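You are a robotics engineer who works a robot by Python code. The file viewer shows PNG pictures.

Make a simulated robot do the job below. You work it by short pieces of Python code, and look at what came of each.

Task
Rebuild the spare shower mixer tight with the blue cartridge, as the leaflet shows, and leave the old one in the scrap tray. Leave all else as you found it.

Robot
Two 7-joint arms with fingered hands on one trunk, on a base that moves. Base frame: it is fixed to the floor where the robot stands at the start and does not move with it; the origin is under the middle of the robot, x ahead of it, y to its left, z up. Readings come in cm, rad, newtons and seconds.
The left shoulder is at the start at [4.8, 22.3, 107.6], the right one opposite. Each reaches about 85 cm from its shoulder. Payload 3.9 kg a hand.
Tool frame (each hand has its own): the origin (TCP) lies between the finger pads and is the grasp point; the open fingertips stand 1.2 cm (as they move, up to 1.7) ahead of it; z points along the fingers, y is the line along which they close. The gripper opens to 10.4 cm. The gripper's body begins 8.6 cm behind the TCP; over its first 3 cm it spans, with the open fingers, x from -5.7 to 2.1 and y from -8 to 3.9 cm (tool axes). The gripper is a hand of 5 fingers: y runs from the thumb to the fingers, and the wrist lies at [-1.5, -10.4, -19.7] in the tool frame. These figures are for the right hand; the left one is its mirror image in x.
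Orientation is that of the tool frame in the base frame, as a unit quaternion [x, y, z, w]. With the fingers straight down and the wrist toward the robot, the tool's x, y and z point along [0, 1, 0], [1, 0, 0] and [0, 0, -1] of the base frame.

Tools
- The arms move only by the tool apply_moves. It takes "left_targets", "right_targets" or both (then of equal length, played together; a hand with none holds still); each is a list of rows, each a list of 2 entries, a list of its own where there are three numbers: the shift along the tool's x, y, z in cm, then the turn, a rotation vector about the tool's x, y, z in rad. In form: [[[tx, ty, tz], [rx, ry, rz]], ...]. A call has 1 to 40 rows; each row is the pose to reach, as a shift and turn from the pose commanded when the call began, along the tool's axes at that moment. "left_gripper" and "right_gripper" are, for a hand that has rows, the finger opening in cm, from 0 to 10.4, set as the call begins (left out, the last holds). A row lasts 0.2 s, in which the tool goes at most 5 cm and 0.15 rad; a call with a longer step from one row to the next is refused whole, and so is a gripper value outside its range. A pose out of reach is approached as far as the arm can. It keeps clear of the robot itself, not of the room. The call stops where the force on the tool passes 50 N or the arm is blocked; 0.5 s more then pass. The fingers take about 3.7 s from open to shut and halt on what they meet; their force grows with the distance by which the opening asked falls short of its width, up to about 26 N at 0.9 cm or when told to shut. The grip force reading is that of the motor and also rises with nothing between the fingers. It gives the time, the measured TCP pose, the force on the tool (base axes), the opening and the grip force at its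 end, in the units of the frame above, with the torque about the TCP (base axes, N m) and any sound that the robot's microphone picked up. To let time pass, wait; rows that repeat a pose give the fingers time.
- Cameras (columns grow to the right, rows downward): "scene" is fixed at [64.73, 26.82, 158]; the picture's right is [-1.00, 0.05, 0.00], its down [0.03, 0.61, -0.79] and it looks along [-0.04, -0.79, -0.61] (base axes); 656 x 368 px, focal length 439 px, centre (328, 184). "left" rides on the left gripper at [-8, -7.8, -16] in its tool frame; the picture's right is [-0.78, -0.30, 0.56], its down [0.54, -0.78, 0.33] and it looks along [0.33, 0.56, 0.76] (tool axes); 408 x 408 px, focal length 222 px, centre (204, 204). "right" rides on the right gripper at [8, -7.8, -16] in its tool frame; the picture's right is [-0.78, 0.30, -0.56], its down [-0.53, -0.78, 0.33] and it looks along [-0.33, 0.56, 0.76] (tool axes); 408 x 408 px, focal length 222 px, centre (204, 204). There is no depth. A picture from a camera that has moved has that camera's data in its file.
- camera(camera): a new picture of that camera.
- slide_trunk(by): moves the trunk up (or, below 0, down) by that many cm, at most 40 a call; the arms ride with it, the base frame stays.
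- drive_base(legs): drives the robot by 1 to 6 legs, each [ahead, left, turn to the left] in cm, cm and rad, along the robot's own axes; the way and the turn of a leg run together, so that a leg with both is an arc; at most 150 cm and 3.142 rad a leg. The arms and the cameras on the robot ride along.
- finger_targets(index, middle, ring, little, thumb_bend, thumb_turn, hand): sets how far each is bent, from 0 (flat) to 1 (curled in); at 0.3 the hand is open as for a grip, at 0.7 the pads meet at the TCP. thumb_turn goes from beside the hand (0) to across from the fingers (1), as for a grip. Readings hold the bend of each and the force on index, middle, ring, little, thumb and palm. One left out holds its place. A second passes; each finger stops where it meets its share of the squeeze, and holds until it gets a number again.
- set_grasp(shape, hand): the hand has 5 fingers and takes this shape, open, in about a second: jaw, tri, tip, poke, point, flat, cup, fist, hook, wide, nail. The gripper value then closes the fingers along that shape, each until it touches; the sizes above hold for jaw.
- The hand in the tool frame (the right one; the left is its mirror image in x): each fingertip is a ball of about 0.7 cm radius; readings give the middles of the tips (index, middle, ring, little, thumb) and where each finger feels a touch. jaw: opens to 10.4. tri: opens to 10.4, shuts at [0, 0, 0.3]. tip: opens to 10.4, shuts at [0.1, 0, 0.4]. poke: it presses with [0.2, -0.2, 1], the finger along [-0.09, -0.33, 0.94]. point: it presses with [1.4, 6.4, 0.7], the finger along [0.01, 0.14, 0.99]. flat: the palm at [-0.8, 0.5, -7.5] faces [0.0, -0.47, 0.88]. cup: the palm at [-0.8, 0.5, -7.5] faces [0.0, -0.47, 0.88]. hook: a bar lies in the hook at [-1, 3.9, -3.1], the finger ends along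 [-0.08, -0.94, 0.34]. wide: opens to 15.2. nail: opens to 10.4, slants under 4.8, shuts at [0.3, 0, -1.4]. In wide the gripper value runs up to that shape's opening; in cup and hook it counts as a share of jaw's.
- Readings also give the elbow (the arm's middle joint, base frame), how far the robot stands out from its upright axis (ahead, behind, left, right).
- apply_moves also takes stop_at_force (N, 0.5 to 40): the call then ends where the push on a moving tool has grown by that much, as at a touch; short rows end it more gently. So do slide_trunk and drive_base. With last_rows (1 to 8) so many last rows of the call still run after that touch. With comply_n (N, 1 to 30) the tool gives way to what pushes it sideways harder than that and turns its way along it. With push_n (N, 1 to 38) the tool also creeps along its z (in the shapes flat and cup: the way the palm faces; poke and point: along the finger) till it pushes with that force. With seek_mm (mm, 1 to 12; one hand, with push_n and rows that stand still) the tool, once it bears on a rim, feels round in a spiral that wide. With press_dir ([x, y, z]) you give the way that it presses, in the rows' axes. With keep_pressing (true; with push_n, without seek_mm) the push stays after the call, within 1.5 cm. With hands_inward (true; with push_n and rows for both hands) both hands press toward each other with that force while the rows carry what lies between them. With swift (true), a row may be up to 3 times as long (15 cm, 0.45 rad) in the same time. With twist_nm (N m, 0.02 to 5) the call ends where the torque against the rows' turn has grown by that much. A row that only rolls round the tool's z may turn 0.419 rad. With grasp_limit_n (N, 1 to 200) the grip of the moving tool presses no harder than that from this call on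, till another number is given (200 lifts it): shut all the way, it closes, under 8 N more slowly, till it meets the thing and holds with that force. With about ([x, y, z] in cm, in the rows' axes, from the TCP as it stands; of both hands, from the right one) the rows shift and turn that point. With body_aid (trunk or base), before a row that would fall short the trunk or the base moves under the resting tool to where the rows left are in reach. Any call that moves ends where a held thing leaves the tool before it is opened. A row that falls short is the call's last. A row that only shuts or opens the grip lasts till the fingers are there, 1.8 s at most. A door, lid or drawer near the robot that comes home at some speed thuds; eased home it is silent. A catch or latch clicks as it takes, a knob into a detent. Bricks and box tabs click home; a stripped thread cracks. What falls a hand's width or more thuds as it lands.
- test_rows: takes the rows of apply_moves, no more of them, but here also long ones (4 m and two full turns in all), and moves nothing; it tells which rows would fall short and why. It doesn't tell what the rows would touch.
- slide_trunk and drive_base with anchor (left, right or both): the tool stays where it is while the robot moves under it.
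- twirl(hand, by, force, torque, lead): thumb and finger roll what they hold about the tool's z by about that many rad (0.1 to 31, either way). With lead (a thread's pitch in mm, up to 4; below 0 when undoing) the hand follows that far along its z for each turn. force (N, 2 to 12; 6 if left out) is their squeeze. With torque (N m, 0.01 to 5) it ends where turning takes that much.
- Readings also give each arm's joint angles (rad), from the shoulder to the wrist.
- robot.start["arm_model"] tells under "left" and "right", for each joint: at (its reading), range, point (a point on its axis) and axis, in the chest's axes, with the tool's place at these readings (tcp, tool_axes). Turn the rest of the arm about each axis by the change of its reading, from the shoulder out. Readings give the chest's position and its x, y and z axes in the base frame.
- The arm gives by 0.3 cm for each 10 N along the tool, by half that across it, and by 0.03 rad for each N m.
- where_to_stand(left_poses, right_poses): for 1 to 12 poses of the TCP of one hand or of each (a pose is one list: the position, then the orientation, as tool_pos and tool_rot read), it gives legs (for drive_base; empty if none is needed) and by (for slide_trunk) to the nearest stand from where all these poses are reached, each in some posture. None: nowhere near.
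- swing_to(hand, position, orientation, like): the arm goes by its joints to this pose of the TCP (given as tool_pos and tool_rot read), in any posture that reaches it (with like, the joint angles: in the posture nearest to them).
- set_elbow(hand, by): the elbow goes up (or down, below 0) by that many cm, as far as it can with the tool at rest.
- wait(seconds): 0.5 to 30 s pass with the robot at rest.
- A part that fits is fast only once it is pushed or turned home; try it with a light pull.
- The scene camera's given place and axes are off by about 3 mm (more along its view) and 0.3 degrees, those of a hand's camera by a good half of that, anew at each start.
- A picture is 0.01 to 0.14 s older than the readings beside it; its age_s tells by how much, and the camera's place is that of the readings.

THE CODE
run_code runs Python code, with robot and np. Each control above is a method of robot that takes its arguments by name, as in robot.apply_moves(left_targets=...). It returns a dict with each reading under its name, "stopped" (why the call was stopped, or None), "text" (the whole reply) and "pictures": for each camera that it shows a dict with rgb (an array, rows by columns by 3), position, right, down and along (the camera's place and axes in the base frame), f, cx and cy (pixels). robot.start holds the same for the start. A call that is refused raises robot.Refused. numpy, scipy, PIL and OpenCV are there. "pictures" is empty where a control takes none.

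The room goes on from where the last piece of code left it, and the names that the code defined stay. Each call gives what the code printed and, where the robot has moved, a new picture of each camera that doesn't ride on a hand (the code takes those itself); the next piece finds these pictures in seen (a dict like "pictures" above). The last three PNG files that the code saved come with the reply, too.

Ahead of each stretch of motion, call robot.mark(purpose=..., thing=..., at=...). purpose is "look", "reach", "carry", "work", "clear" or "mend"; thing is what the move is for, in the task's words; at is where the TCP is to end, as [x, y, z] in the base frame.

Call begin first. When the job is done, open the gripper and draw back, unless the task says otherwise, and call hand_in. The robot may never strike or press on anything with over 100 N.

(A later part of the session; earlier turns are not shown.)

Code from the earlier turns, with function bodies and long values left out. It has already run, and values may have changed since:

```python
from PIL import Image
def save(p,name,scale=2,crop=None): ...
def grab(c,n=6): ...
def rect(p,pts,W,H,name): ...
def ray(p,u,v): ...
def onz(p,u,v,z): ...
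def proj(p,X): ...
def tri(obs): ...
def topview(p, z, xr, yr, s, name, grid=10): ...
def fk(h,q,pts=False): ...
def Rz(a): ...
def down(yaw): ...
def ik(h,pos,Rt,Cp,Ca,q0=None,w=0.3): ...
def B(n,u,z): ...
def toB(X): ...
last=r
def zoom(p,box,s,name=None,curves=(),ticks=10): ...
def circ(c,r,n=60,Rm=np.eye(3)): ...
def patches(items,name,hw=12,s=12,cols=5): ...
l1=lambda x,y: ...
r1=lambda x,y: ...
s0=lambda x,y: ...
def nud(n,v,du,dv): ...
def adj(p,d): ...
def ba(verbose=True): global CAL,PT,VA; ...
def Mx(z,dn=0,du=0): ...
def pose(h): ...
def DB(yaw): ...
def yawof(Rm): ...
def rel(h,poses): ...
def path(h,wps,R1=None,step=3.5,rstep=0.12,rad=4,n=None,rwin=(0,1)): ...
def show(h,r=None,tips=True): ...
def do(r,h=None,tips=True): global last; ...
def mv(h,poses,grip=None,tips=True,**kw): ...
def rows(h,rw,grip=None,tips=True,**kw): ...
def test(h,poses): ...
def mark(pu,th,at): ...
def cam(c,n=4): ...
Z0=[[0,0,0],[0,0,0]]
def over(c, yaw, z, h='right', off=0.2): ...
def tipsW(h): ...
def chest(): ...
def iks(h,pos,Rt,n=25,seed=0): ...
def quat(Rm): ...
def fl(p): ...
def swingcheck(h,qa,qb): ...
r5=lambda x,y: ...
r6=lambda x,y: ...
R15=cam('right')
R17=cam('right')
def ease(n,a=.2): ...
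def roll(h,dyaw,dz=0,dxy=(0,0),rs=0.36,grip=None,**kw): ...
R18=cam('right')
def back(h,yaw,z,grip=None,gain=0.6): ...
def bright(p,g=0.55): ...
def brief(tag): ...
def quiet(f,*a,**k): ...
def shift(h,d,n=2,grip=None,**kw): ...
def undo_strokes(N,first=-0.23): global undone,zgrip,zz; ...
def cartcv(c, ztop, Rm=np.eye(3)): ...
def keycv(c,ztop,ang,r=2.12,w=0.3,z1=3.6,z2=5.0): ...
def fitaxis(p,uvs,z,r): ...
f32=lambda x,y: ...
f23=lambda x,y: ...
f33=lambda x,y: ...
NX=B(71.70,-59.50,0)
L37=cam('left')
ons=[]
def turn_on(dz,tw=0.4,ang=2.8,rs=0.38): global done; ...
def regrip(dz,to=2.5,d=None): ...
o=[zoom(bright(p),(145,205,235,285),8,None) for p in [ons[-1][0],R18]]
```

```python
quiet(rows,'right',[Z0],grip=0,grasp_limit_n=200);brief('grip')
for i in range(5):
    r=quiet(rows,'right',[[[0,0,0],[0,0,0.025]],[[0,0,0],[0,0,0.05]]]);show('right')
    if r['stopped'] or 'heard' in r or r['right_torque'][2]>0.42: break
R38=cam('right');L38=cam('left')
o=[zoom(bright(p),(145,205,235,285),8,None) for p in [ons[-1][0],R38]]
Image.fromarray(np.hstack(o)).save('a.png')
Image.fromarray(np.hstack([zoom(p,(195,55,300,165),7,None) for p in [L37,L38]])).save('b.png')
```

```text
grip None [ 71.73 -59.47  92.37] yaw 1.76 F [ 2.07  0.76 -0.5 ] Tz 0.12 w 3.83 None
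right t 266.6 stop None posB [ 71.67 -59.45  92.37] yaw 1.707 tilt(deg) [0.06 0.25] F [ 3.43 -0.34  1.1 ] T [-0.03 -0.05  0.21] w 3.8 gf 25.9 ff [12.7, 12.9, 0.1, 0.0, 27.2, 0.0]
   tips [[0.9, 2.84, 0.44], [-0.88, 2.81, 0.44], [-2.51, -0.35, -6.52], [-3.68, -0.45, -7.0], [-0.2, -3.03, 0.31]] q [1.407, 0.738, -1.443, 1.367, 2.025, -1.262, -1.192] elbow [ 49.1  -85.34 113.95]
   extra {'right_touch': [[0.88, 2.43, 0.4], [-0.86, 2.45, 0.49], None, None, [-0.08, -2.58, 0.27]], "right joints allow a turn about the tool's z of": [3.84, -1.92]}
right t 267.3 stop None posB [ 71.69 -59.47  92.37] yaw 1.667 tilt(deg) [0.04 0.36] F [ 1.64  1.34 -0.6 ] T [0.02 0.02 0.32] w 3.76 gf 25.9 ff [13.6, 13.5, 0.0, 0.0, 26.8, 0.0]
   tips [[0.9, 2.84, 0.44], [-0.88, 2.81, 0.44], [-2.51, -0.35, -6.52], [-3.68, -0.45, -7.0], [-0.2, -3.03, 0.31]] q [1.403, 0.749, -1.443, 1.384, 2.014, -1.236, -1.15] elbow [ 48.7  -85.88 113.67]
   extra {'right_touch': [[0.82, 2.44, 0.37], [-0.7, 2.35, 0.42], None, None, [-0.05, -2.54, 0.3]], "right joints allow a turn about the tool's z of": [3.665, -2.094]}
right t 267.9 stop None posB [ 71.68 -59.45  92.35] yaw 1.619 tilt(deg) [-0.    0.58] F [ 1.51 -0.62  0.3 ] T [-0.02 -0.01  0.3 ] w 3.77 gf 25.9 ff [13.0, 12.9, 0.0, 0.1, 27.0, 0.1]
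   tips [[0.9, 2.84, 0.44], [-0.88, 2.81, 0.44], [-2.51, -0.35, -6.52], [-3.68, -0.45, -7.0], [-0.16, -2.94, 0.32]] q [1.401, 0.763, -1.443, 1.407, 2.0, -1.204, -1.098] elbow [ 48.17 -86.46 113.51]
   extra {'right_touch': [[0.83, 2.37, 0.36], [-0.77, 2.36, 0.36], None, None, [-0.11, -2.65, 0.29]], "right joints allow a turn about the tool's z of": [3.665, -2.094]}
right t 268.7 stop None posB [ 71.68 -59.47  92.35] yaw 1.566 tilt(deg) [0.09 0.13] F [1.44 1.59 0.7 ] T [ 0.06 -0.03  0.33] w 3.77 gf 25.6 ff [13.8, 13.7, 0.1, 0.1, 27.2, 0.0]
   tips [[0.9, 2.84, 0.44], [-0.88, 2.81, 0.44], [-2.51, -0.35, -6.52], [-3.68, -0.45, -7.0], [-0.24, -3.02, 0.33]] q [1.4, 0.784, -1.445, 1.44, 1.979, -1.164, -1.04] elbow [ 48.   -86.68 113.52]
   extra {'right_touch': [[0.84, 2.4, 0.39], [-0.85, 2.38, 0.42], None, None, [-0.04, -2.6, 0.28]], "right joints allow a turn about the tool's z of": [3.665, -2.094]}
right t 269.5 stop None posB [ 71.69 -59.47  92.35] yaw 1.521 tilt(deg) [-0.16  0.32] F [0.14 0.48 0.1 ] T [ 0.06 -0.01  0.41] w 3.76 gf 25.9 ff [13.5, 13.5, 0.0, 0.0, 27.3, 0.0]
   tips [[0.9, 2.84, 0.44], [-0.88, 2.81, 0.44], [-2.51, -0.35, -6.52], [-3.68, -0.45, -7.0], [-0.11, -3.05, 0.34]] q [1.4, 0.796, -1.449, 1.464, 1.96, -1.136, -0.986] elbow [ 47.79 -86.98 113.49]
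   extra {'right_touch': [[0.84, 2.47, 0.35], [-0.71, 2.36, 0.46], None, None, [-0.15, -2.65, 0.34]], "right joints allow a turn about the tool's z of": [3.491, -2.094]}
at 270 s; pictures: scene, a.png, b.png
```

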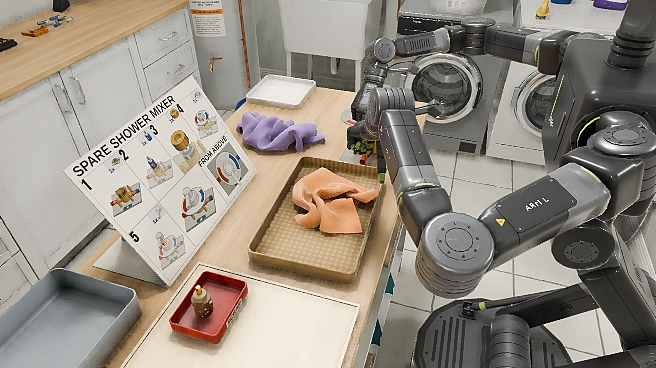

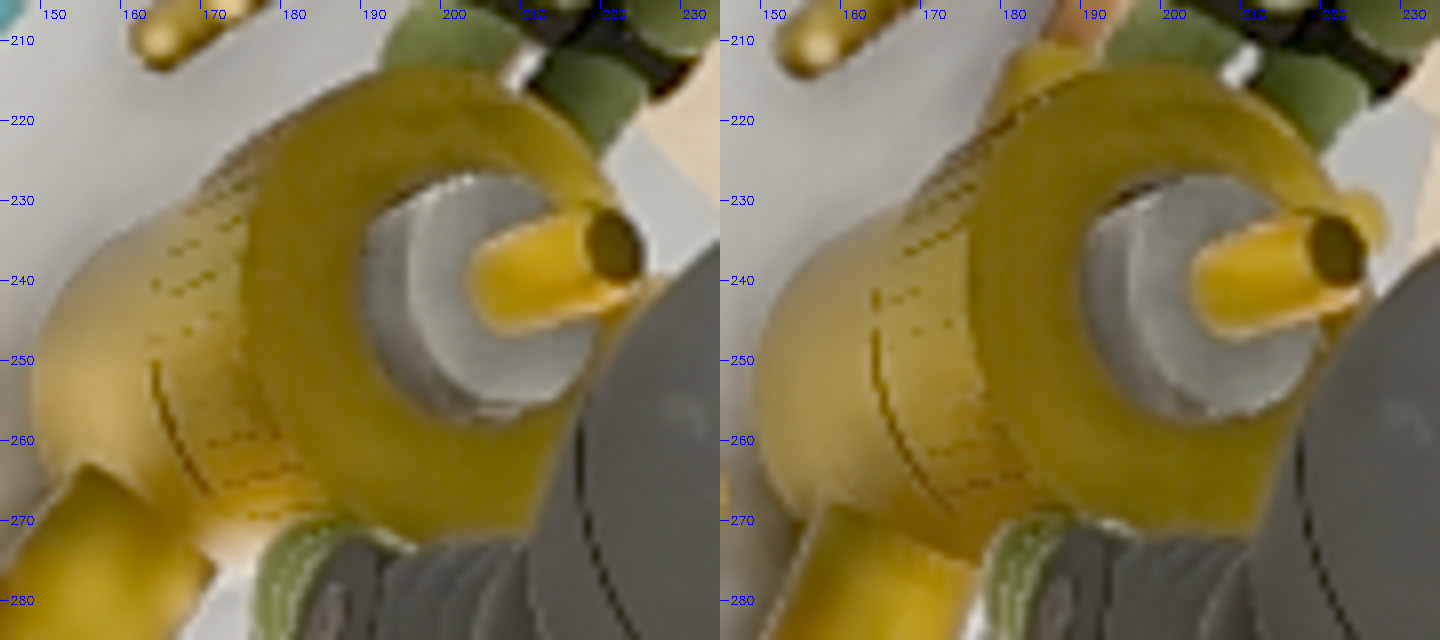

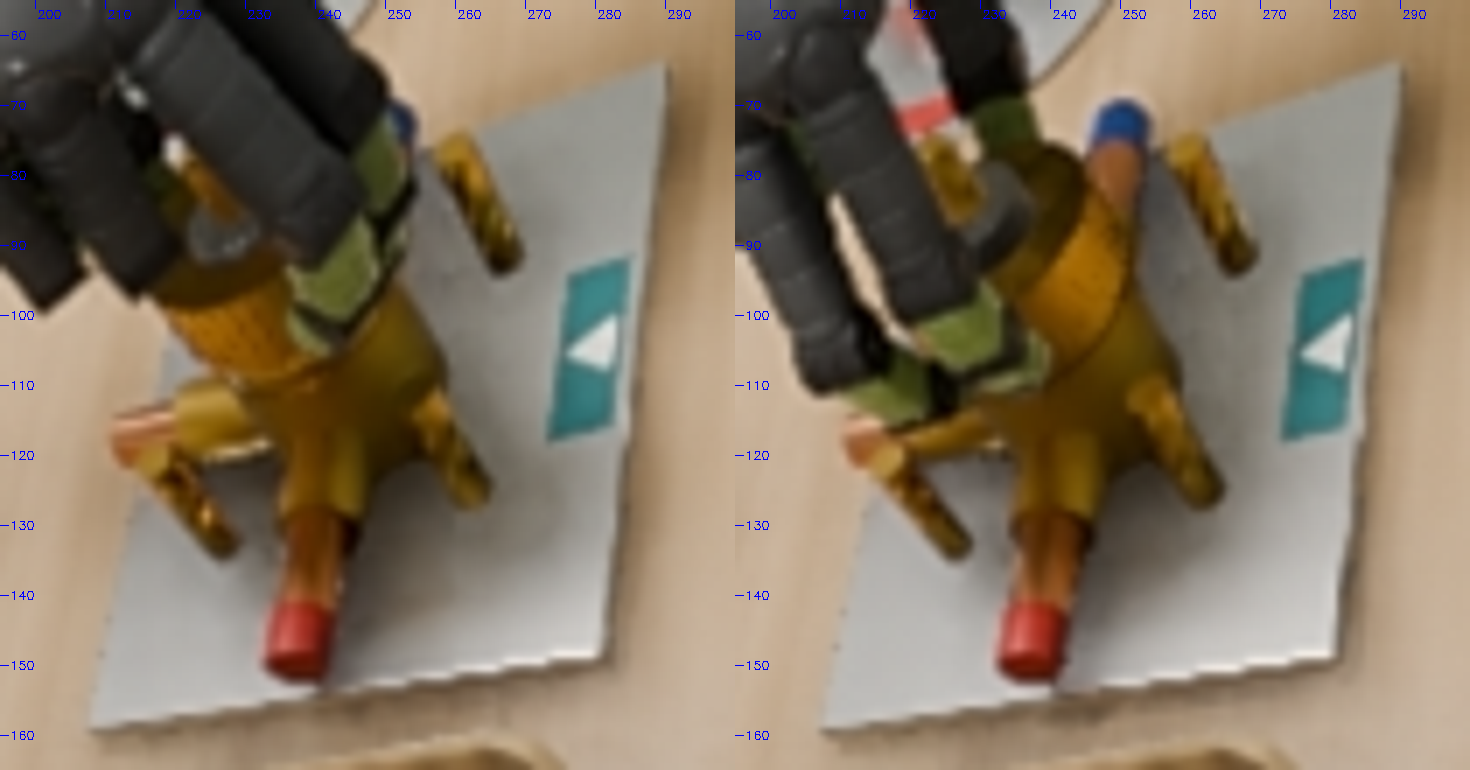

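```python
for i in range(3):
    r=quiet(rows,'right',[[[0,0,0],[0,0,a]] for a in (0.035,0.07,0.10)]);show('right')
    if r['stopped'] or 'heard' in r or r['right_torque'][2]>0.58: break
R39=cam('right');L39=cam('left')
o=[zoom(bright(p),(145,205,235,285),8,None) for p in [R38,R39]]
Image.fromarray(np.hstack(o)).save('a.png')
Image.fromarray(np.hstack([zoom(p,(195,55,300,165),7,None) for p in [L38,L39]])).save('b.png')
```

```text
right t 272.6 stop None posB [ 71.67 -59.46  92.35] yaw 1.423 tilt(deg) [0.19 0.37] F [ 1.88 -0.48  0.7 ] T [ 0.06 -0.02  0.55] w 3.71 gf 26.0 ff [13.7, 13.6, 0.0, 0.1, 28.2, 0.1]
   tips [[0.9, 2.84, 0.44], [-0.88, 2.81, 0.44], [-2.51, -0.35, -6.52], [-3.68, -0.45, -7.0], [-0.24, -3.0, 0.36]] q [1.398, 0.822, -1.456, 1.513, 1.918, -1.073, -0.869] elbow [ 46.64 -87.63 113.89]
   extra {'right_touch': [[0.75, 2.42, 0.39], [-0.82, 2.36, 0.41], None, None, [-0.04, -2.56, 0.31]], "right joints allow a turn about the tool's z of": [3.491, -2.269]}
right t 273.5 stop None posB [ 71.67 -59.45  92.35] yaw 1.331 tilt(deg) [0.09 0.46] F [ 2.08 -0.73 -0.5 ] T [0.06 0.   0.64] w 3.68 gf 25.8 ff [13.9, 13.9, 0.0, 0.0, 29.2, 0.1]
   tips [[0.9, 2.84, 0.44], [-0.88, 2.81, 0.44], [-2.51, -0.35, -6.52], [-3.68, -0.45, -7.0], [-0.23, -2.97, 0.31]] q [1.424, 0.848, -1.496, 1.562, 1.885, -1.004, -0.754] elbow [ 46.72 -87.87 114.55]
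   extra {'right_touch': [[0.76, 2.45, 0.35], [-0.85, 2.33, 0.4], None, None, [-0.15, -2.64, 0.35]], "right joints allow a turn about the tool's z of": [3.316, -2.443]}
at 274 s; pictures: scene, a.png, b.png
```

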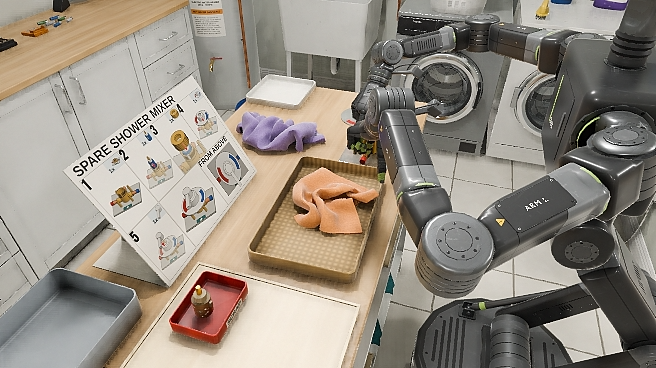

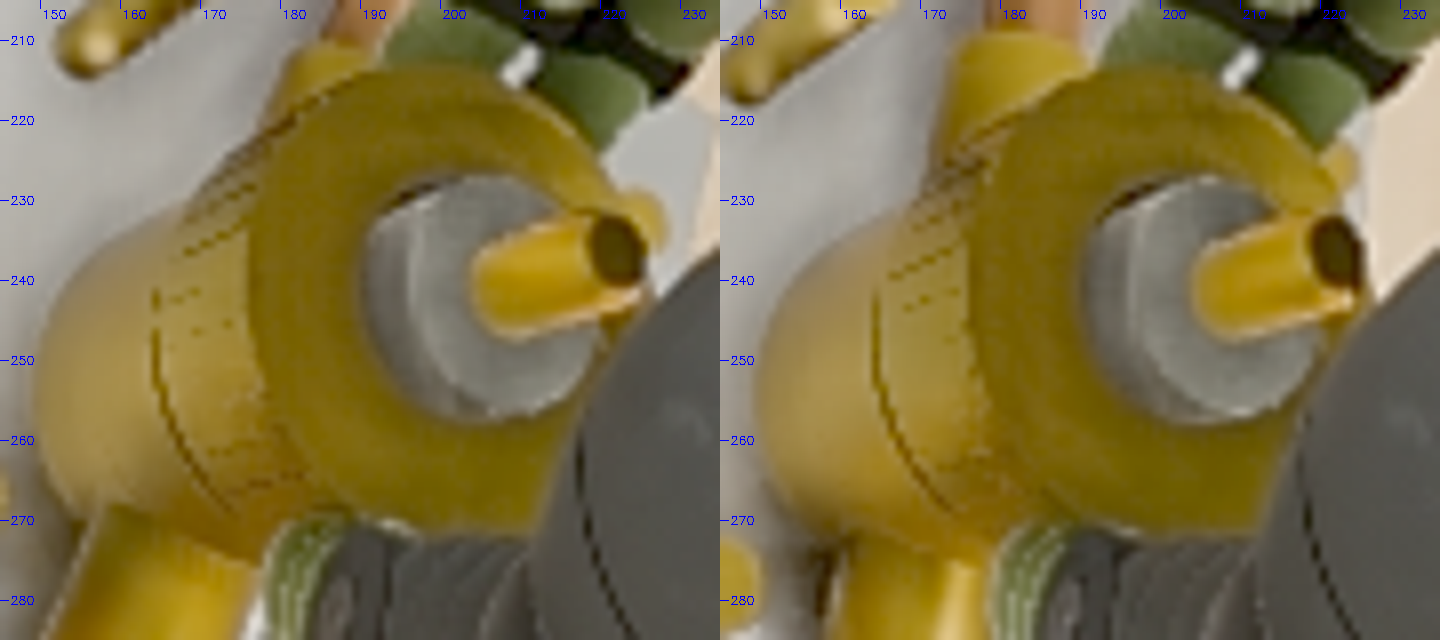

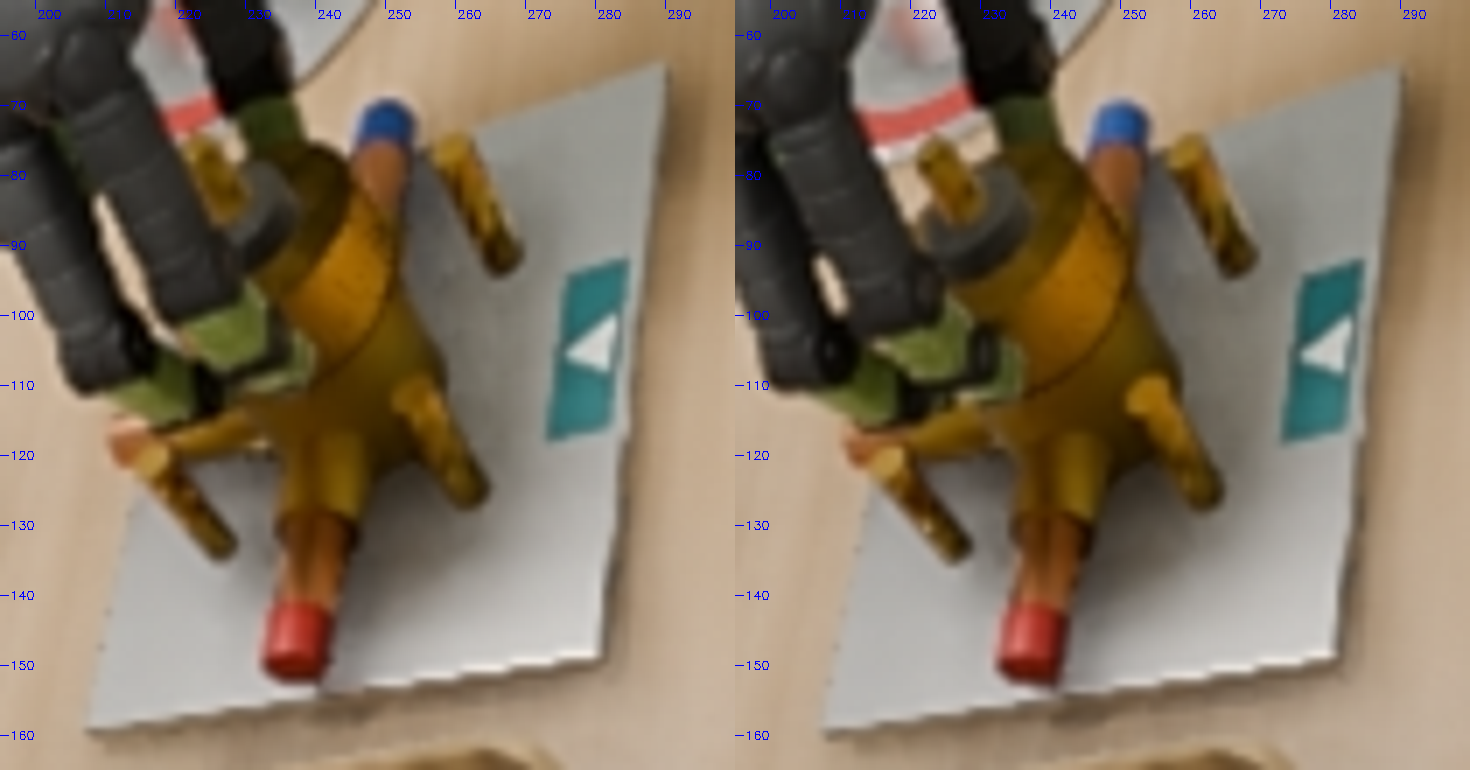

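```python
for i in range(2):
    r=quiet(rows,'right',[[[0,0,0],[0,0,a]] for a in (0.035,0.07,0.10)]);show('right')
    if r['stopped'] or 'heard' in r or r['right_torque'][2]>0.78: break
R40=cam('right');L40=cam('left')
o=[zoom(bright(p),(145,205,235,285),8,None) for p in [R39,R40]]
Image.fromarray(np.hstack(o)).save('a.png')
Image.fromarray(np.hstack([zoom(p,(195,55,300,165),7,None) for p in [L39,L40]])).save('b.png')
```

```text
right t 276.8 stop None posB [ 71.17 -58.87  92.43] yaw 1.211 tilt(deg) [0.23 0.57] F [-9.56  7.79 -0.5 ] T [ 0.07 -0.06 -0.13] w 3.32 gf 25.2 ff [8.8, 15.0, 0.0, 0.1, 27.5, 0.1]
   tips [[0.66, 2.3, 0.32], [-0.85, 2.55, 0.36], [-2.51, -0.35, -6.52], [-3.68, -0.45, -7.0], [1.8, -1.98, 0.16]] q [1.433, 0.873, -1.52, 1.632, 1.799, -0.934, -0.572] elbow [ 46.07 -88.96 114.95]
   extra {'right_touch': [[0.53, 1.9, 0.32], [-0.85, 2.17, 0.43], None, None, [1.5, -1.72, -0.03]], "right joints allow a turn about the tool's z of": [3.316, -2.443]}
right t 278.0 stop None posB [ 71.6  -58.66  92.35] yaw 1.112 tilt(deg) [0.25 0.45] F [-1.46 10.97  0.2 ] T [0.   0.08 0.18] w 1.67 gf 26.2 ff [0.0, 10.7, 0.0, 0.0, 0.0, 0.1]
   tips [[0.67, 1.05, 0.24], [-0.89, 1.46, 0.22], [-2.51, -0.35, -6.52], [-3.68, -0.45, -7.0], [0.75, 0.43, -0.48]] q [1.442, 0.887, -1.538, 1.677, 1.712, -0.883, -0.415] elbow [ 45.69 -88.96 114.77]
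   extra {'right_touch': [None, [-0.87, 1.12, 0.35], None, None, None], "right joints allow a turn about the tool's z of": [3.142, -2.618]}
at 278 s; pictures: scene, a.png, b.png
```

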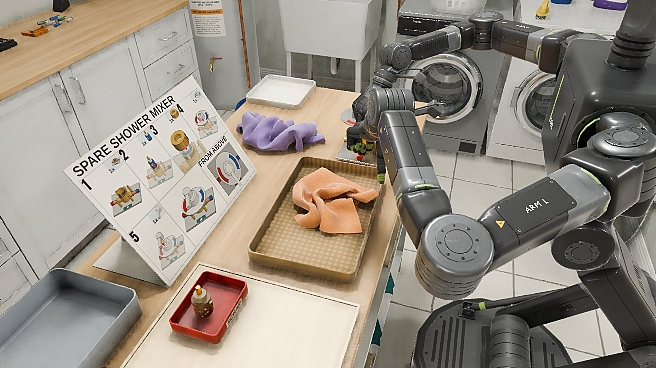

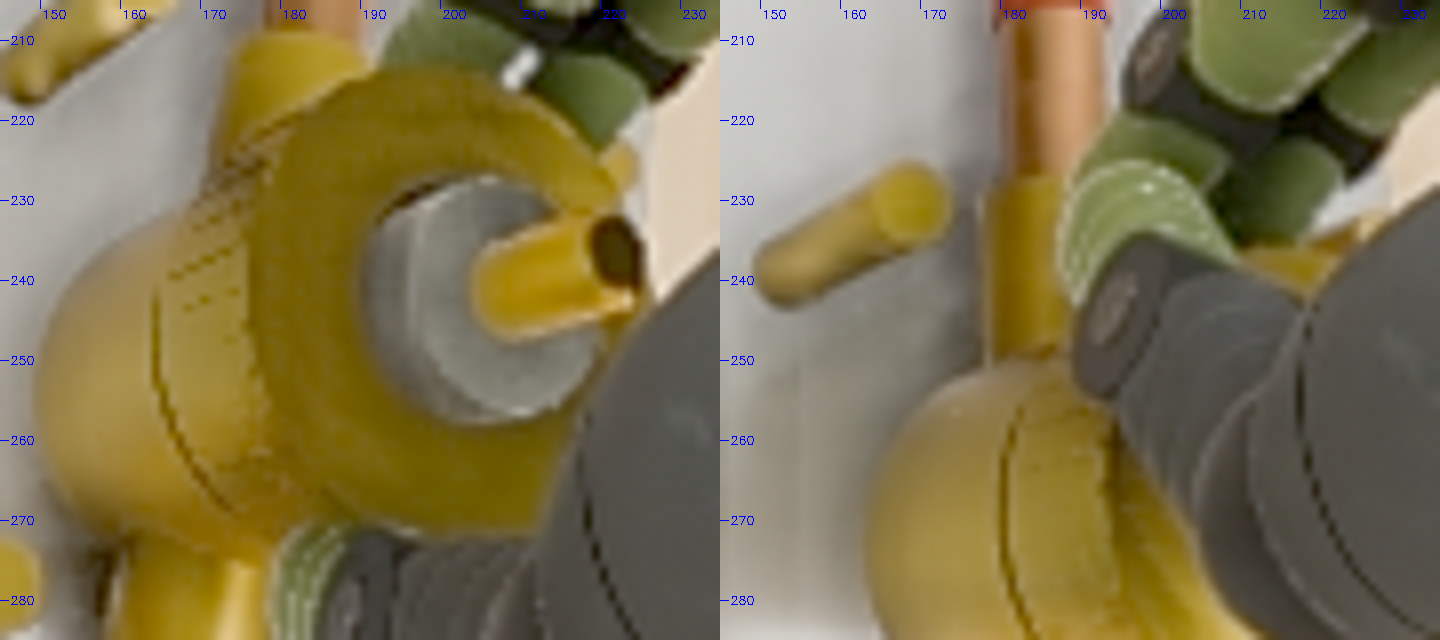

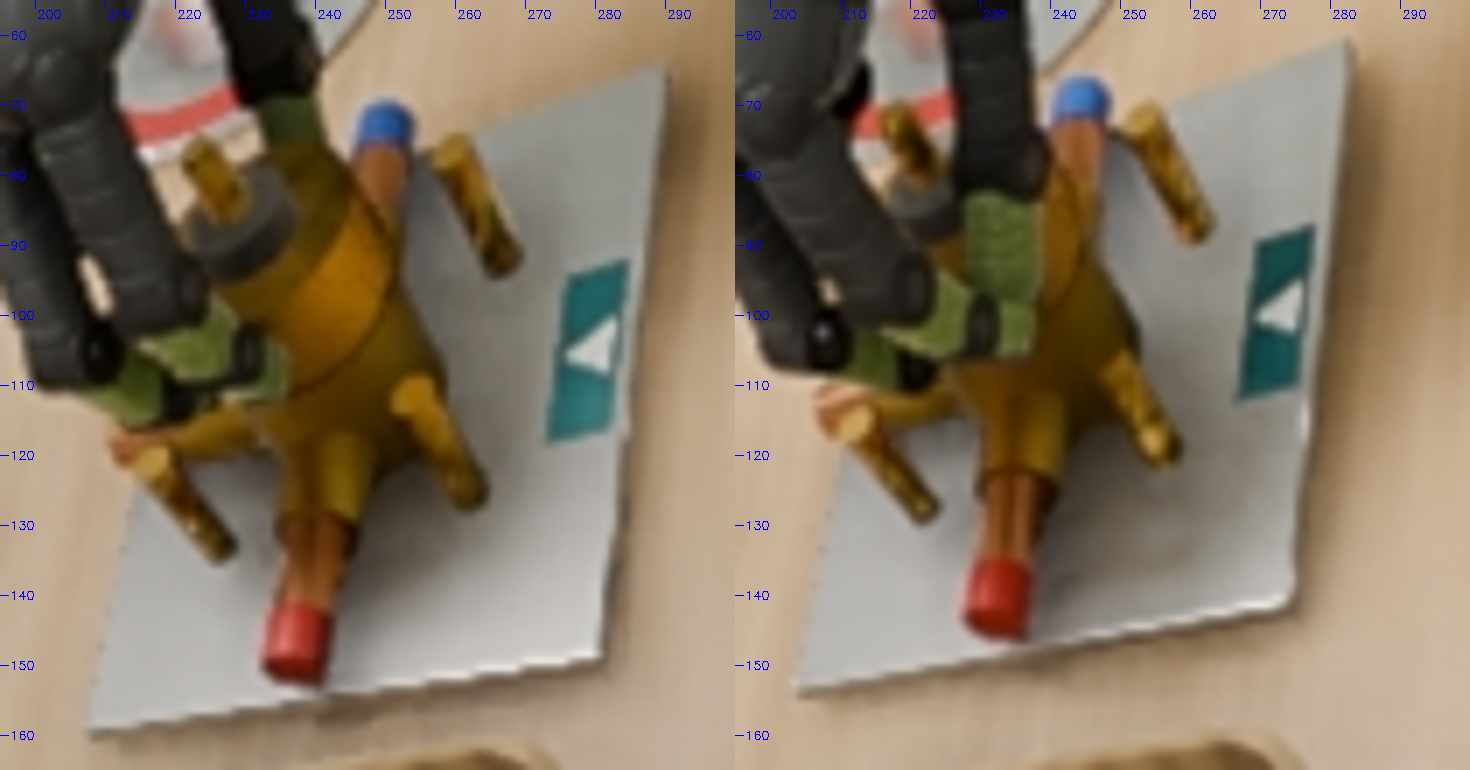

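```python
print(last['right_bend'],[ (k) for k in last if 'hear' in k or 'sound' in k])
p0,R0=pose('right')
mark('mend','mixer nut',p0+[0,0,5])
do(robot.finger_targets(index=0.5,middle=0.5,hand='right'),'right')
L41=cam('left');R41=cam('right')
zoom(L41,(185,45,300,165),7,'b.png');zoom(R41,(130,170,280,320),6,'a.png');
```

```text
[0.7, 0.64, 1.0, 1.0, 0.65, 0.99] []
right t 279.4 stop None posB [ 71.76 -59.52  92.44] yaw 1.103 tilt(deg) [-0.11  0.01] F [-0.09 -0.03 -0.1 ] T [-0.   -0.02  0.01] w 0.79 gf 0.0 ff [0.1, 0.0, 0.0, 0.0, 0.1, 0.1]
   tips [[0.57, 3.33, 0.48], [-0.9, 3.26, 0.4], [-2.51, -0.35, -6.52], [-3.68, -0.45, -7.0], [0.43, 1.58, -1.15]] q [1.445, 0.895, -1.538, 1.676, 1.709, -0.887, -0.417] elbow [ 45.48 -89.38 114.94]
   extra {'left_mean force': [-0.01, -0.14, -0.12], 'right_mean force': [1.06, 2.76, -0.51]}
at 280 s; pictures: scene, b.png, a.png
```

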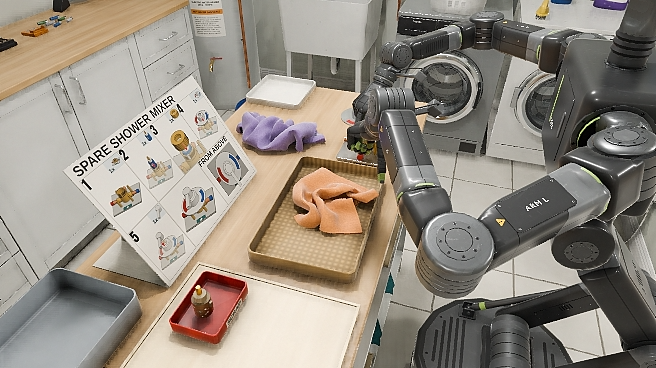

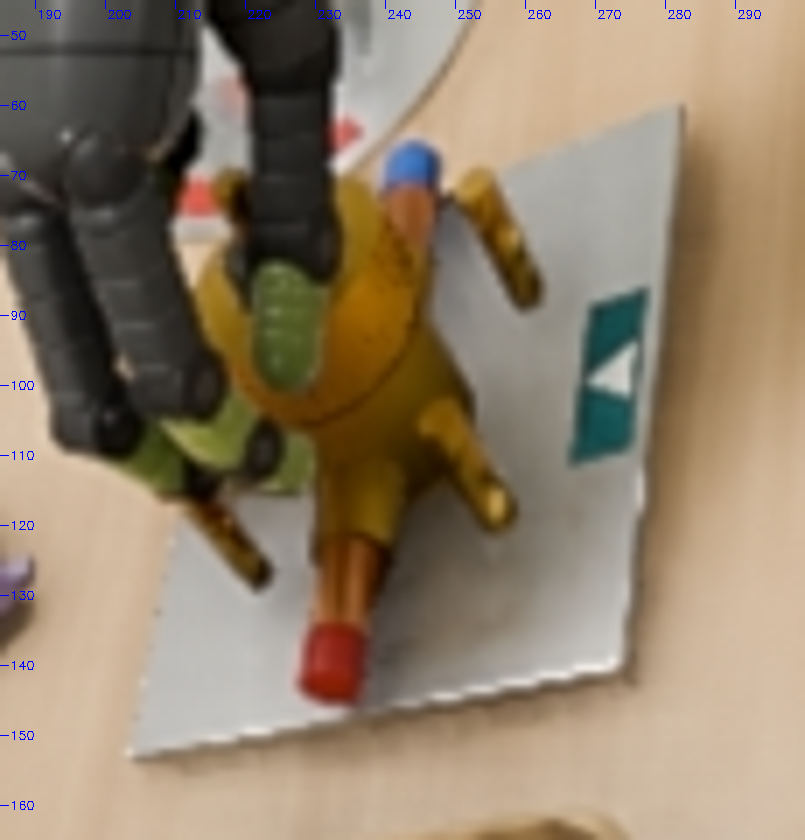

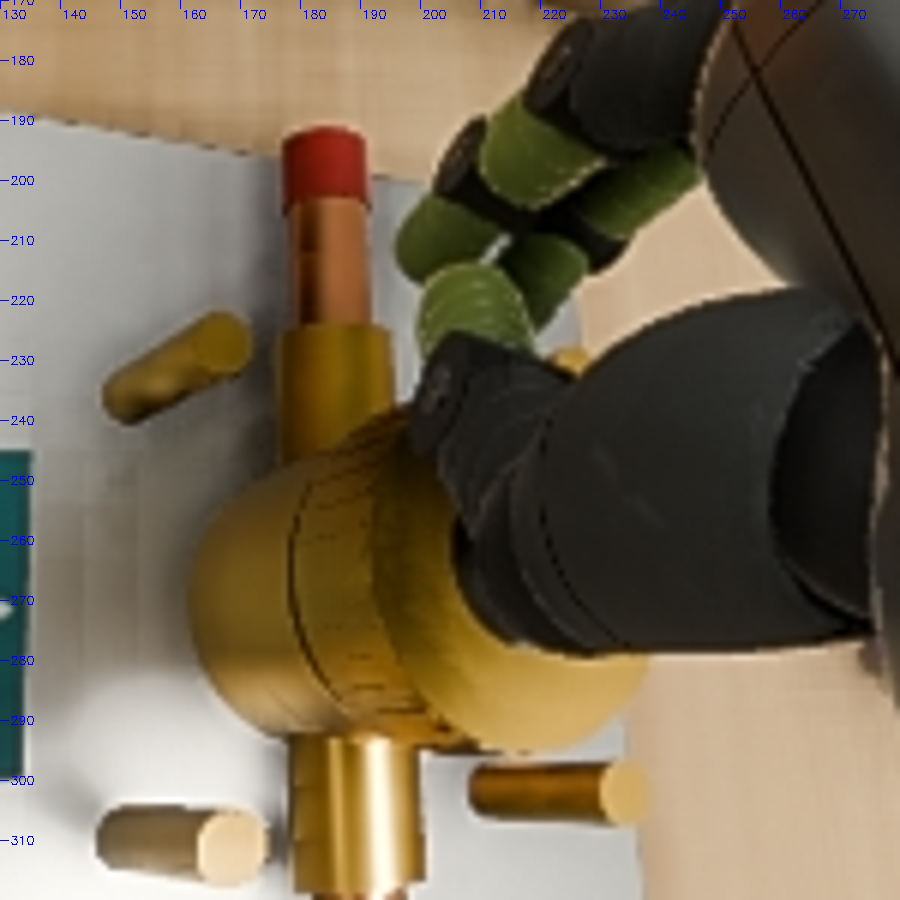

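```python
Rm=pose('right')[1]
rows('right',[[fl(Rm.T@B(0,0,z)),[0,0,0]] for z in [0.8,2.4,4.2,5.5]])
L42=cam('left');R42=cam('right')
zoom(L42,(185,45,300,165),9,'b.png');zoom(L39,(185,45,300,165),9,'a.png');
zoom(R42,(90,190,240,340),6,'c.png');
```

```text
right t 283.0 stop None posB [ 71.63 -59.6   97.95] yaw 1.103 tilt(deg) [0.01 0.11] F [-0.29  0.21 -0.1 ] T [-0.    0.03 -0.03] w 0.79 gf 0.0 ff [0.0, 0.1, 0.0, 0.0, 0.0, 0.0]
   tips [[0.57, 3.33, 0.48], [-1.13, 3.21, 0.41], [-2.51, -0.35, -6.52], [-3.68, -0.45, -7.0], [0.43, 1.58, -1.15]] q [1.55, 0.906, -1.517, 1.696, 1.765, -0.977, -0.38] elbow [ 45.53 -89.66 117.08]
   extra {"right joints allow a turn about the tool's z of": [3.491, -2.618]}
at 283 s; pictures: scene, b.png, a.png, c.png
```

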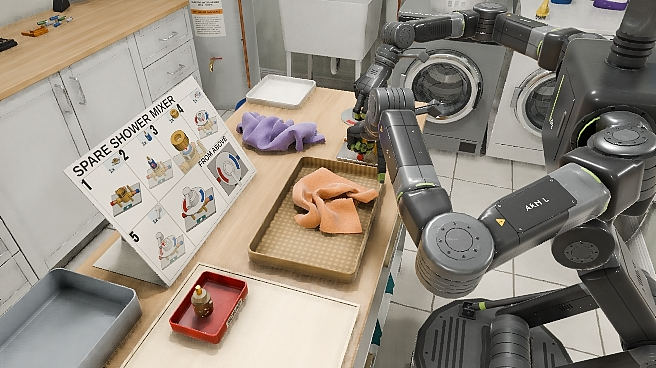

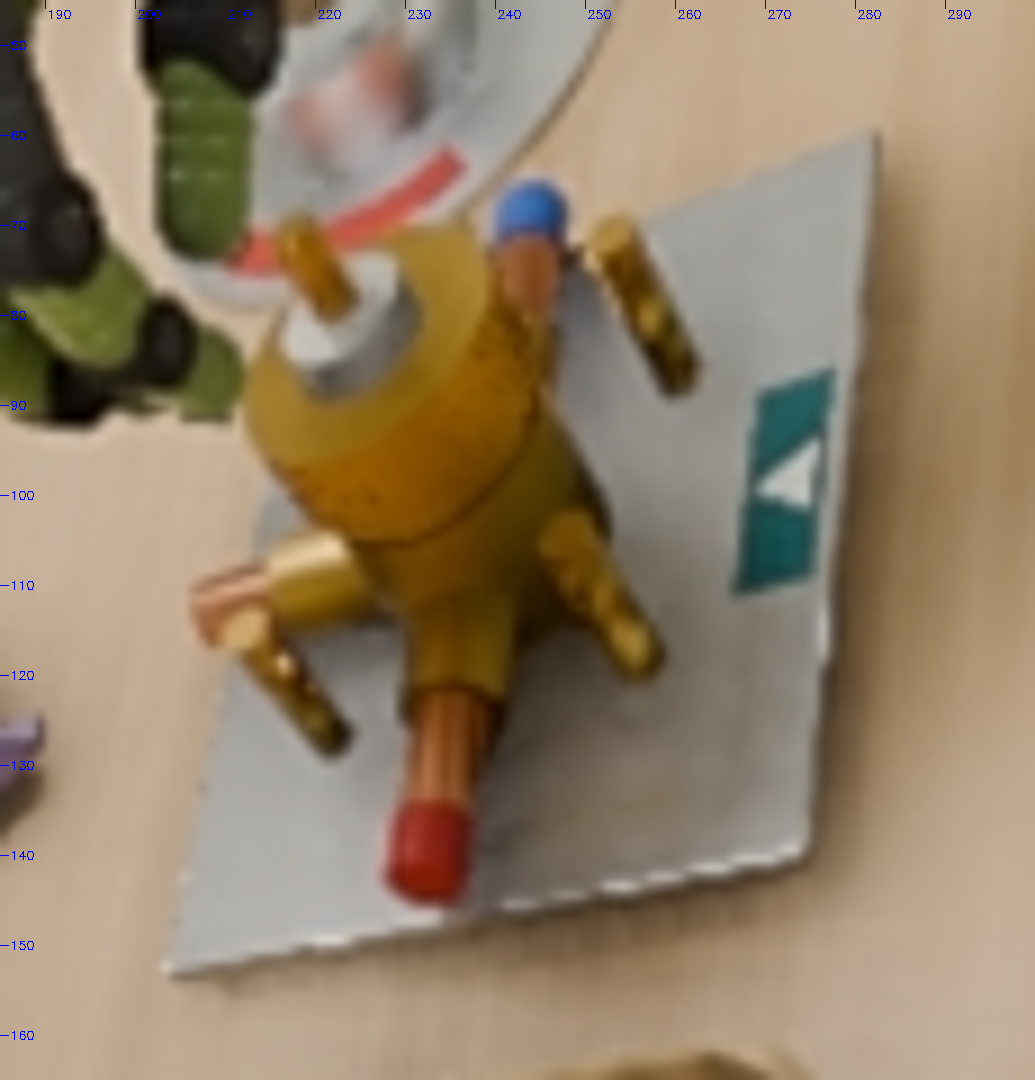

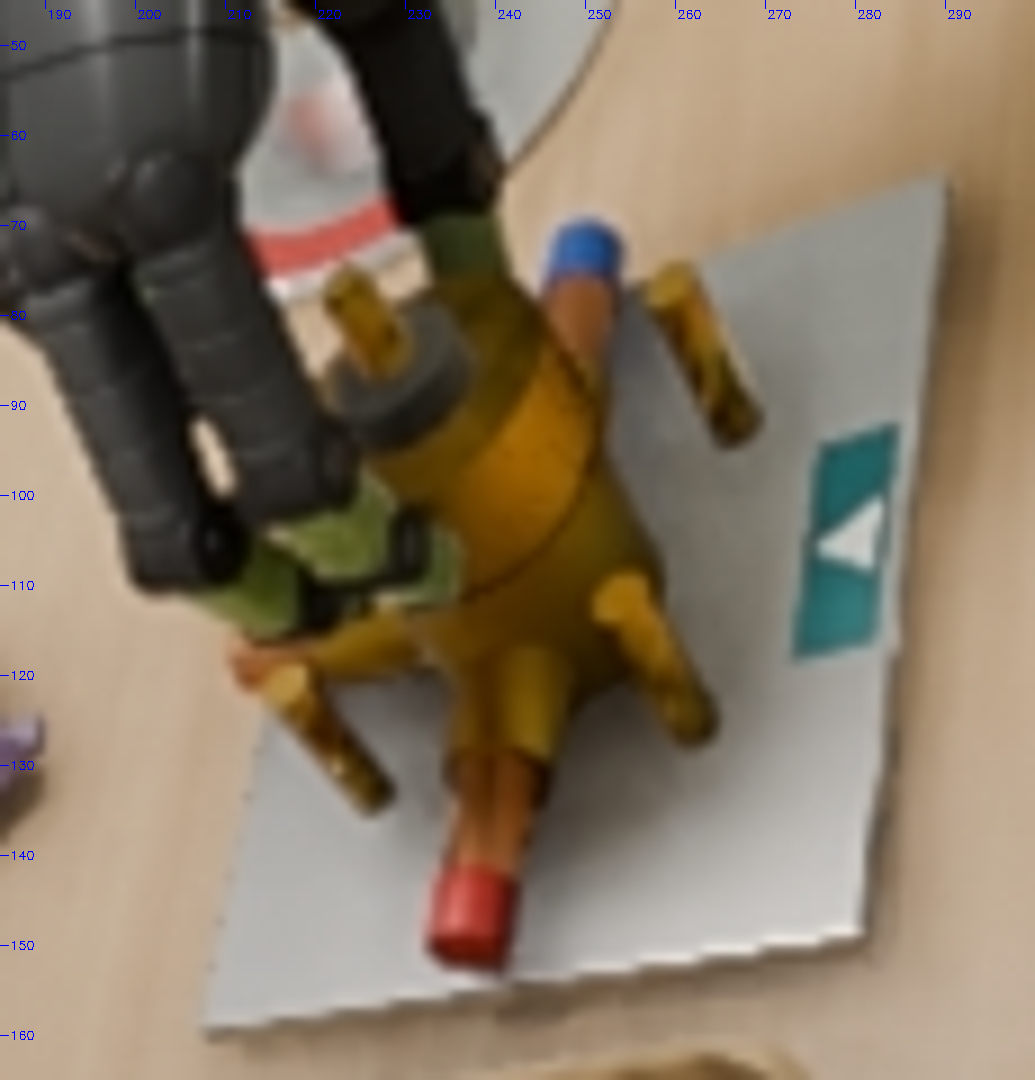

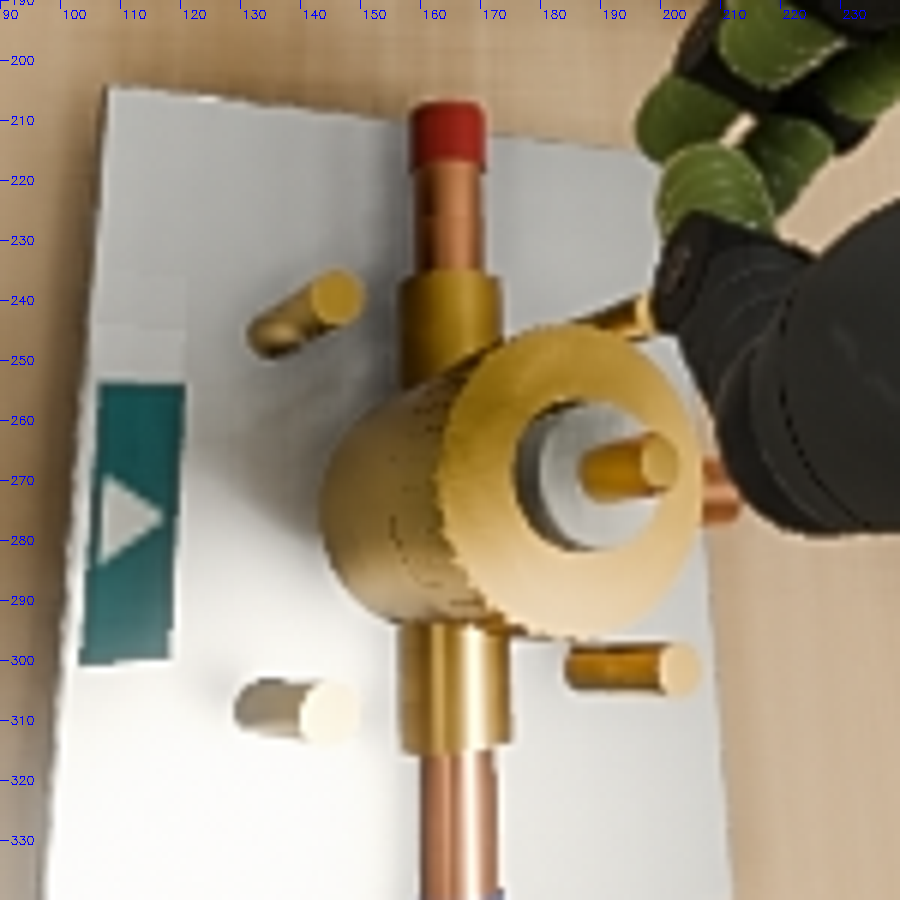

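```python
g=lambda x,y:(185+x/9,45+y/9)
A=np.array([toB(onz(L42,*g(*a),86.8)) for a in [(946,173),(864,932),(202,1031),(899,422),(792,660)]])
Bn=np.array([toB(onz(L42,*g(*a),86.8)) for a in [(877,128),(807,853),(164,969),(836,367),(733,597)]])
print(A,Bn-A)
a=A[:,:2]-A[:,:2].mean(0);b=Bn[:,:2]-Bn[:,:2].mean(0)
dth=np.arctan2((a[:,0]*b[:,1]-a[:,1]*b[:,0]).sum(),(a*b).sum())
ctr=(A[0,:2]+A[2,:2])/2;ctr2=Bn[:,:2].mean(0)+Rz(dth)[:2,:2]@(ctr-A[:,:2].mean(0));print(dth,ctr,ctr2,ctr2-ctr)
g2=lambda x,y:(90+x/6,190+y/6)
ps_=np.array([toB(onz(R42,*g2(*a),90.75)) for a in [(337,296),(330,712),(680,671)]]);print(ps_,(ps_[0]+ps_[2])/2,toB(onz(R42,*g2(659,462),95.65)))
```

```text
[[ 64.62 -67.76  86.8 ]
 [ 65.02 -50.88  86.8 ]
 [ 78.94 -51.22  86.8 ]
 [ 65.14 -61.9   86.8 ]
 [ 66.77 -57.02  86.8 ]] [[ 1.45 -1.93  0.  ]
 [ 1.13 -1.84  0.  ]
 [ 1.36 -1.76  0.  ]
 [ 1.32 -1.86  0.  ]
 [ 1.29 -1.84  0.  ]]
0.01013451706362517 [ 71.78 -59.49] [ 73.11 -61.3 ] [ 1.33 -1.81]
[[ 69.49 -57.67  90.75]
 [ 69.4  -64.52  90.75]
 [ 76.25 -64.63  90.75]] [ 72.87 -61.15  90.75] [ 72.95 -61.22  95.65]
at 283 s; pictures: none, as the robot has not moved
```

```python
DS=B(1.33,-1.80,0);MN,MU=71.62+1.33,-59.43-1.80;MY=-0.017
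NX2=B(72.99,-61.28,0)
mark('mend','mixer nut',NX2+[0,0,92.42])
mv('right',path('right',[NX2+[0,0,98]],DB(1.1),n=11),grip=6.5)
if last['right_width']>5.9 and last['right_fingertips'][4][1]<-3.5:
    mv('right',path('right',[NX2+[0,0,92.42]],DB(1.1),step=2))
R43=cam('right')
cvN=[(circ(Mx(93.0),2.6),(255,0,0)),(circ(Mx(90.9),2.6),(0,0,255)),circ(Mx(93.7),1.2,30),(Mx(95.65),(255,0,255))]
Image.fromarray(np.hstack([zoom(bright(p),(140,185,250,315),6.5,None) for p in [R15,R43]])).save('a.png')
```

```text
right t 286.1 stop None posB [ 73.05 -61.2   97.93] yaw 1.103 tilt(deg) [0.01 0.11] F [-0.45  0.37  0.4 ] T [-0.01 -0.01 -0.01] w 6.56 gf 0.1 ff [0.1, 0.1, 0.0, 0.1, 0.0, 0.0]
   tips [[0.93, 3.92, 0.45], [-0.85, 3.92, 0.34], [-2.53, -0.66, -5.57], [-3.7, -0.8, -6.2], [-0.01, -4.04, 0.24]] q [1.539, 0.904, -1.496, 1.627, 1.803, -1.005, -0.461] elbow [ 45.42 -89.32 116.89]
   extra {"right joints allow a turn about the tool's z of": [3.316, -2.443]}
right t 287.4 stop None posB [ 72.9  -61.32  92.57] yaw 1.103 tilt(deg) [0.01 0.11] F [0.25 0.2  0.4 ] T [-0.01 -0.01  0.  ] w 6.56 gf 0.1 ff [0.0, 0.0, 0.0, 0.0, 0.0, 0.1]
   tips [[0.93, 3.92, 0.45], [-0.85, 3.92, 0.34], [-2.53, -0.66, -5.57], [-3.7, -0.8, -6.2], [-0.01, -4.04, 0.24]] q [1.429, 0.899, -1.51, 1.606, 1.756, -0.915, -0.506] elbow [ 45.04 -89.65 114.55]
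   extra {"right joints allow a turn about the tool's z of": [3.316, -2.443]}
at 288 s; pictures: scene, a.png
```

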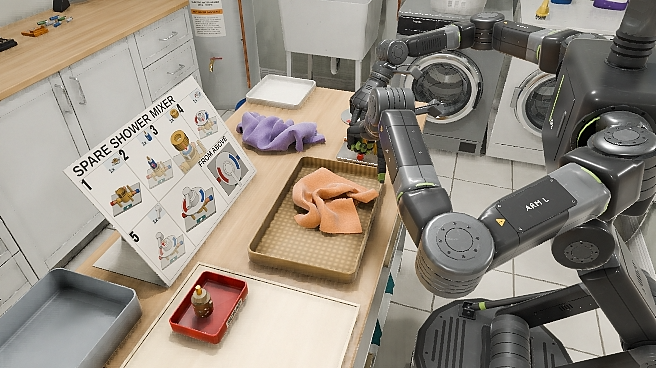

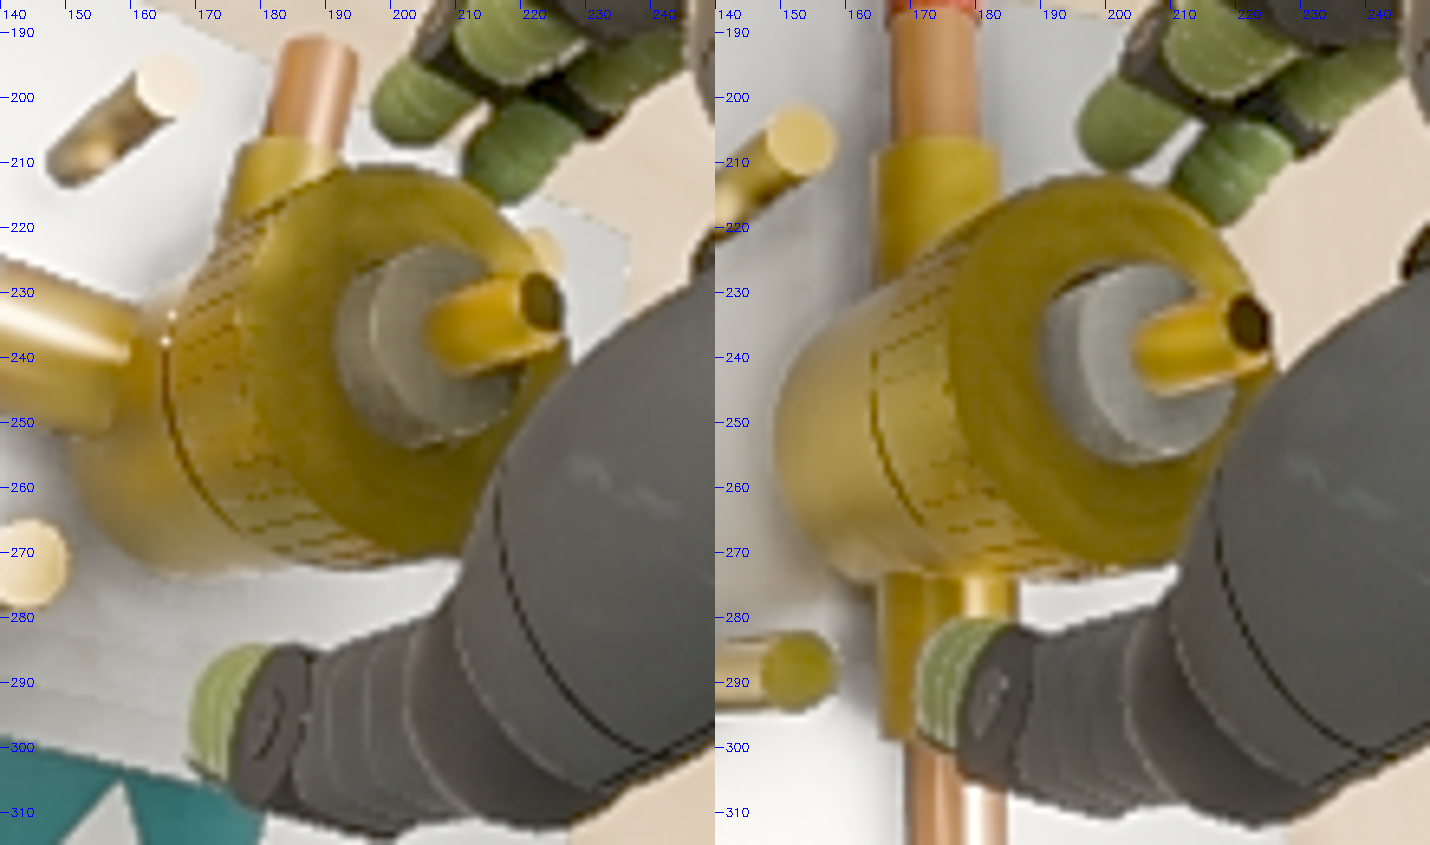

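```python
rows('right',[Z0],grip=0)
for i in range(4):
    r=quiet(rows,'right',[[[0,0,0],[0,0,a]] for a in (0.02,0.04)]);show('right')
    if r['stopped'] or 'heard' in r or r['right_torque'][2]>0.42 or abs(r['right_fingertips'][4][0])>0.5: break
R44=cam('right');L44=cam('left')
Image.fromarray(np.hstack([zoom(p,(185,45,300,165),6.5,None) for p in [L42,L44]])).save('b.png')
```

```text
right t 291.3 stop None posB [ 73.03 -61.28  92.43] yaw 1.103 tilt(deg) [0.01 0.11] F [1.77 0.97 0.7 ] T [ 0.05  0.01 -0.04] w 3.88 gf 25.4 ff [12.5, 13.2, 0.1, 0.0, 23.9, 0.0]
   tips [[1.0, 2.88, 0.39], [-0.93, 2.89, 0.45], [-2.44, -0.69, -5.97], [-3.64, -0.7, -6.62], [-0.01, -3.01, 0.31]] q [1.429, 0.899, -1.51, 1.607, 1.756, -0.913, -0.504] elbow [ 45.04 -89.65 114.55]
   extra {'left_mean force': [0.09, 0.08, 0.03], 'right_mean force': [0.38, 0.76, -0.04], 'right_touch': [[0.87, 2.52, 0.46], [-0.69, 2.44, 0.33], None, None, [0.03, -2.51, 0.34]], "right joints allow a turn about the tool's z of": [3.316, -2.443]}
right t 292.0 stop None posB [ 72.99 -61.25  92.45] yaw 1.068 tilt(deg) [0.13 0.22] F [0.3 1.5 1.1] T [0.07 0.01 0.11] w 3.85 gf 25.8 ff [13.9, 13.7, 0.0, 0.0, 25.0, 0.0]
   tips [[0.89, 2.88, 0.46], [-0.82, 2.95, 0.39], [-2.5, -0.58, -6.48], [-3.7, -0.62, -7.02], [-0.05, -2.94, 0.27]] q [1.433, 0.904, -1.517, 1.623, 1.73, -0.899, -0.45] elbow [ 45.26 -89.53 114.66]
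   extra {'right_touch': [[0.81, 2.43, 0.38], [-0.73, 2.43, 0.39], None, None, [-0.07, -2.49, 0.3]], "right joints allow a turn about the tool's z of": [3.316, -2.443]}
right t 292.8 stop None posB [ 73.   -61.12  92.29] yaw 1.028 tilt(deg) [0.02 0.23] F [-0.92  2.22  0.1 ] T [ 0.09 -0.02  0.29] w 3.82 gf 26.0 ff [14.2, 13.5, 0.1, 0.0, 25.1, 0.1]
   tips [[0.97, 2.79, 0.42], [-0.82, 2.95, 0.39], [-2.49, -0.37, -6.61], [-3.72, -0.58, -7.01], [-0.24, -3.02, 0.34]] q [1.459, 0.911, -1.557, 1.644, 1.709, -0.869, -0.389] elbow [ 45.1  -89.58 114.98]
   extra {'right_touch': [[0.83, 2.45, 0.33], [-0.66, 2.53, 0.46], None, None, [-0.02, -2.49, 0.27]], "right joints allow a turn about the tool's z of": [3.142, -2.618]}
right t 293.4 stop None posB [ 72.98 -61.09  92.28] yaw 0.993 tilt(deg) [-0.21  0.14] F [-0.85  2.03 -0.3 ] T [ 0.11 -0.03  0.43] w 3.78 gf 26.5 ff [14.1, 13.2, 0.1, 0.0, 25.6, 0.0]
   tips [[0.97, 2.79, 0.42], [-0.82, 2.95, 0.39], [-2.49, -0.37, -6.61], [-3.72, -0.58, -7.01], [-0.32, -3.04, 0.36]] q [1.464, 0.916, -1.564, 1.663, 1.669, -0.855, -0.325] elbow [ 45.03 -89.38 115.04]
   extra {'right_touch': [[0.85, 2.53, 0.37], [-0.71, 2.56, 0.43], None, None, [-0.16, -2.48, 0.22]], "right joints allow a turn about the tool's z of": [3.142, -2.618]}
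at 294 s; pictures: scene, b.png
```

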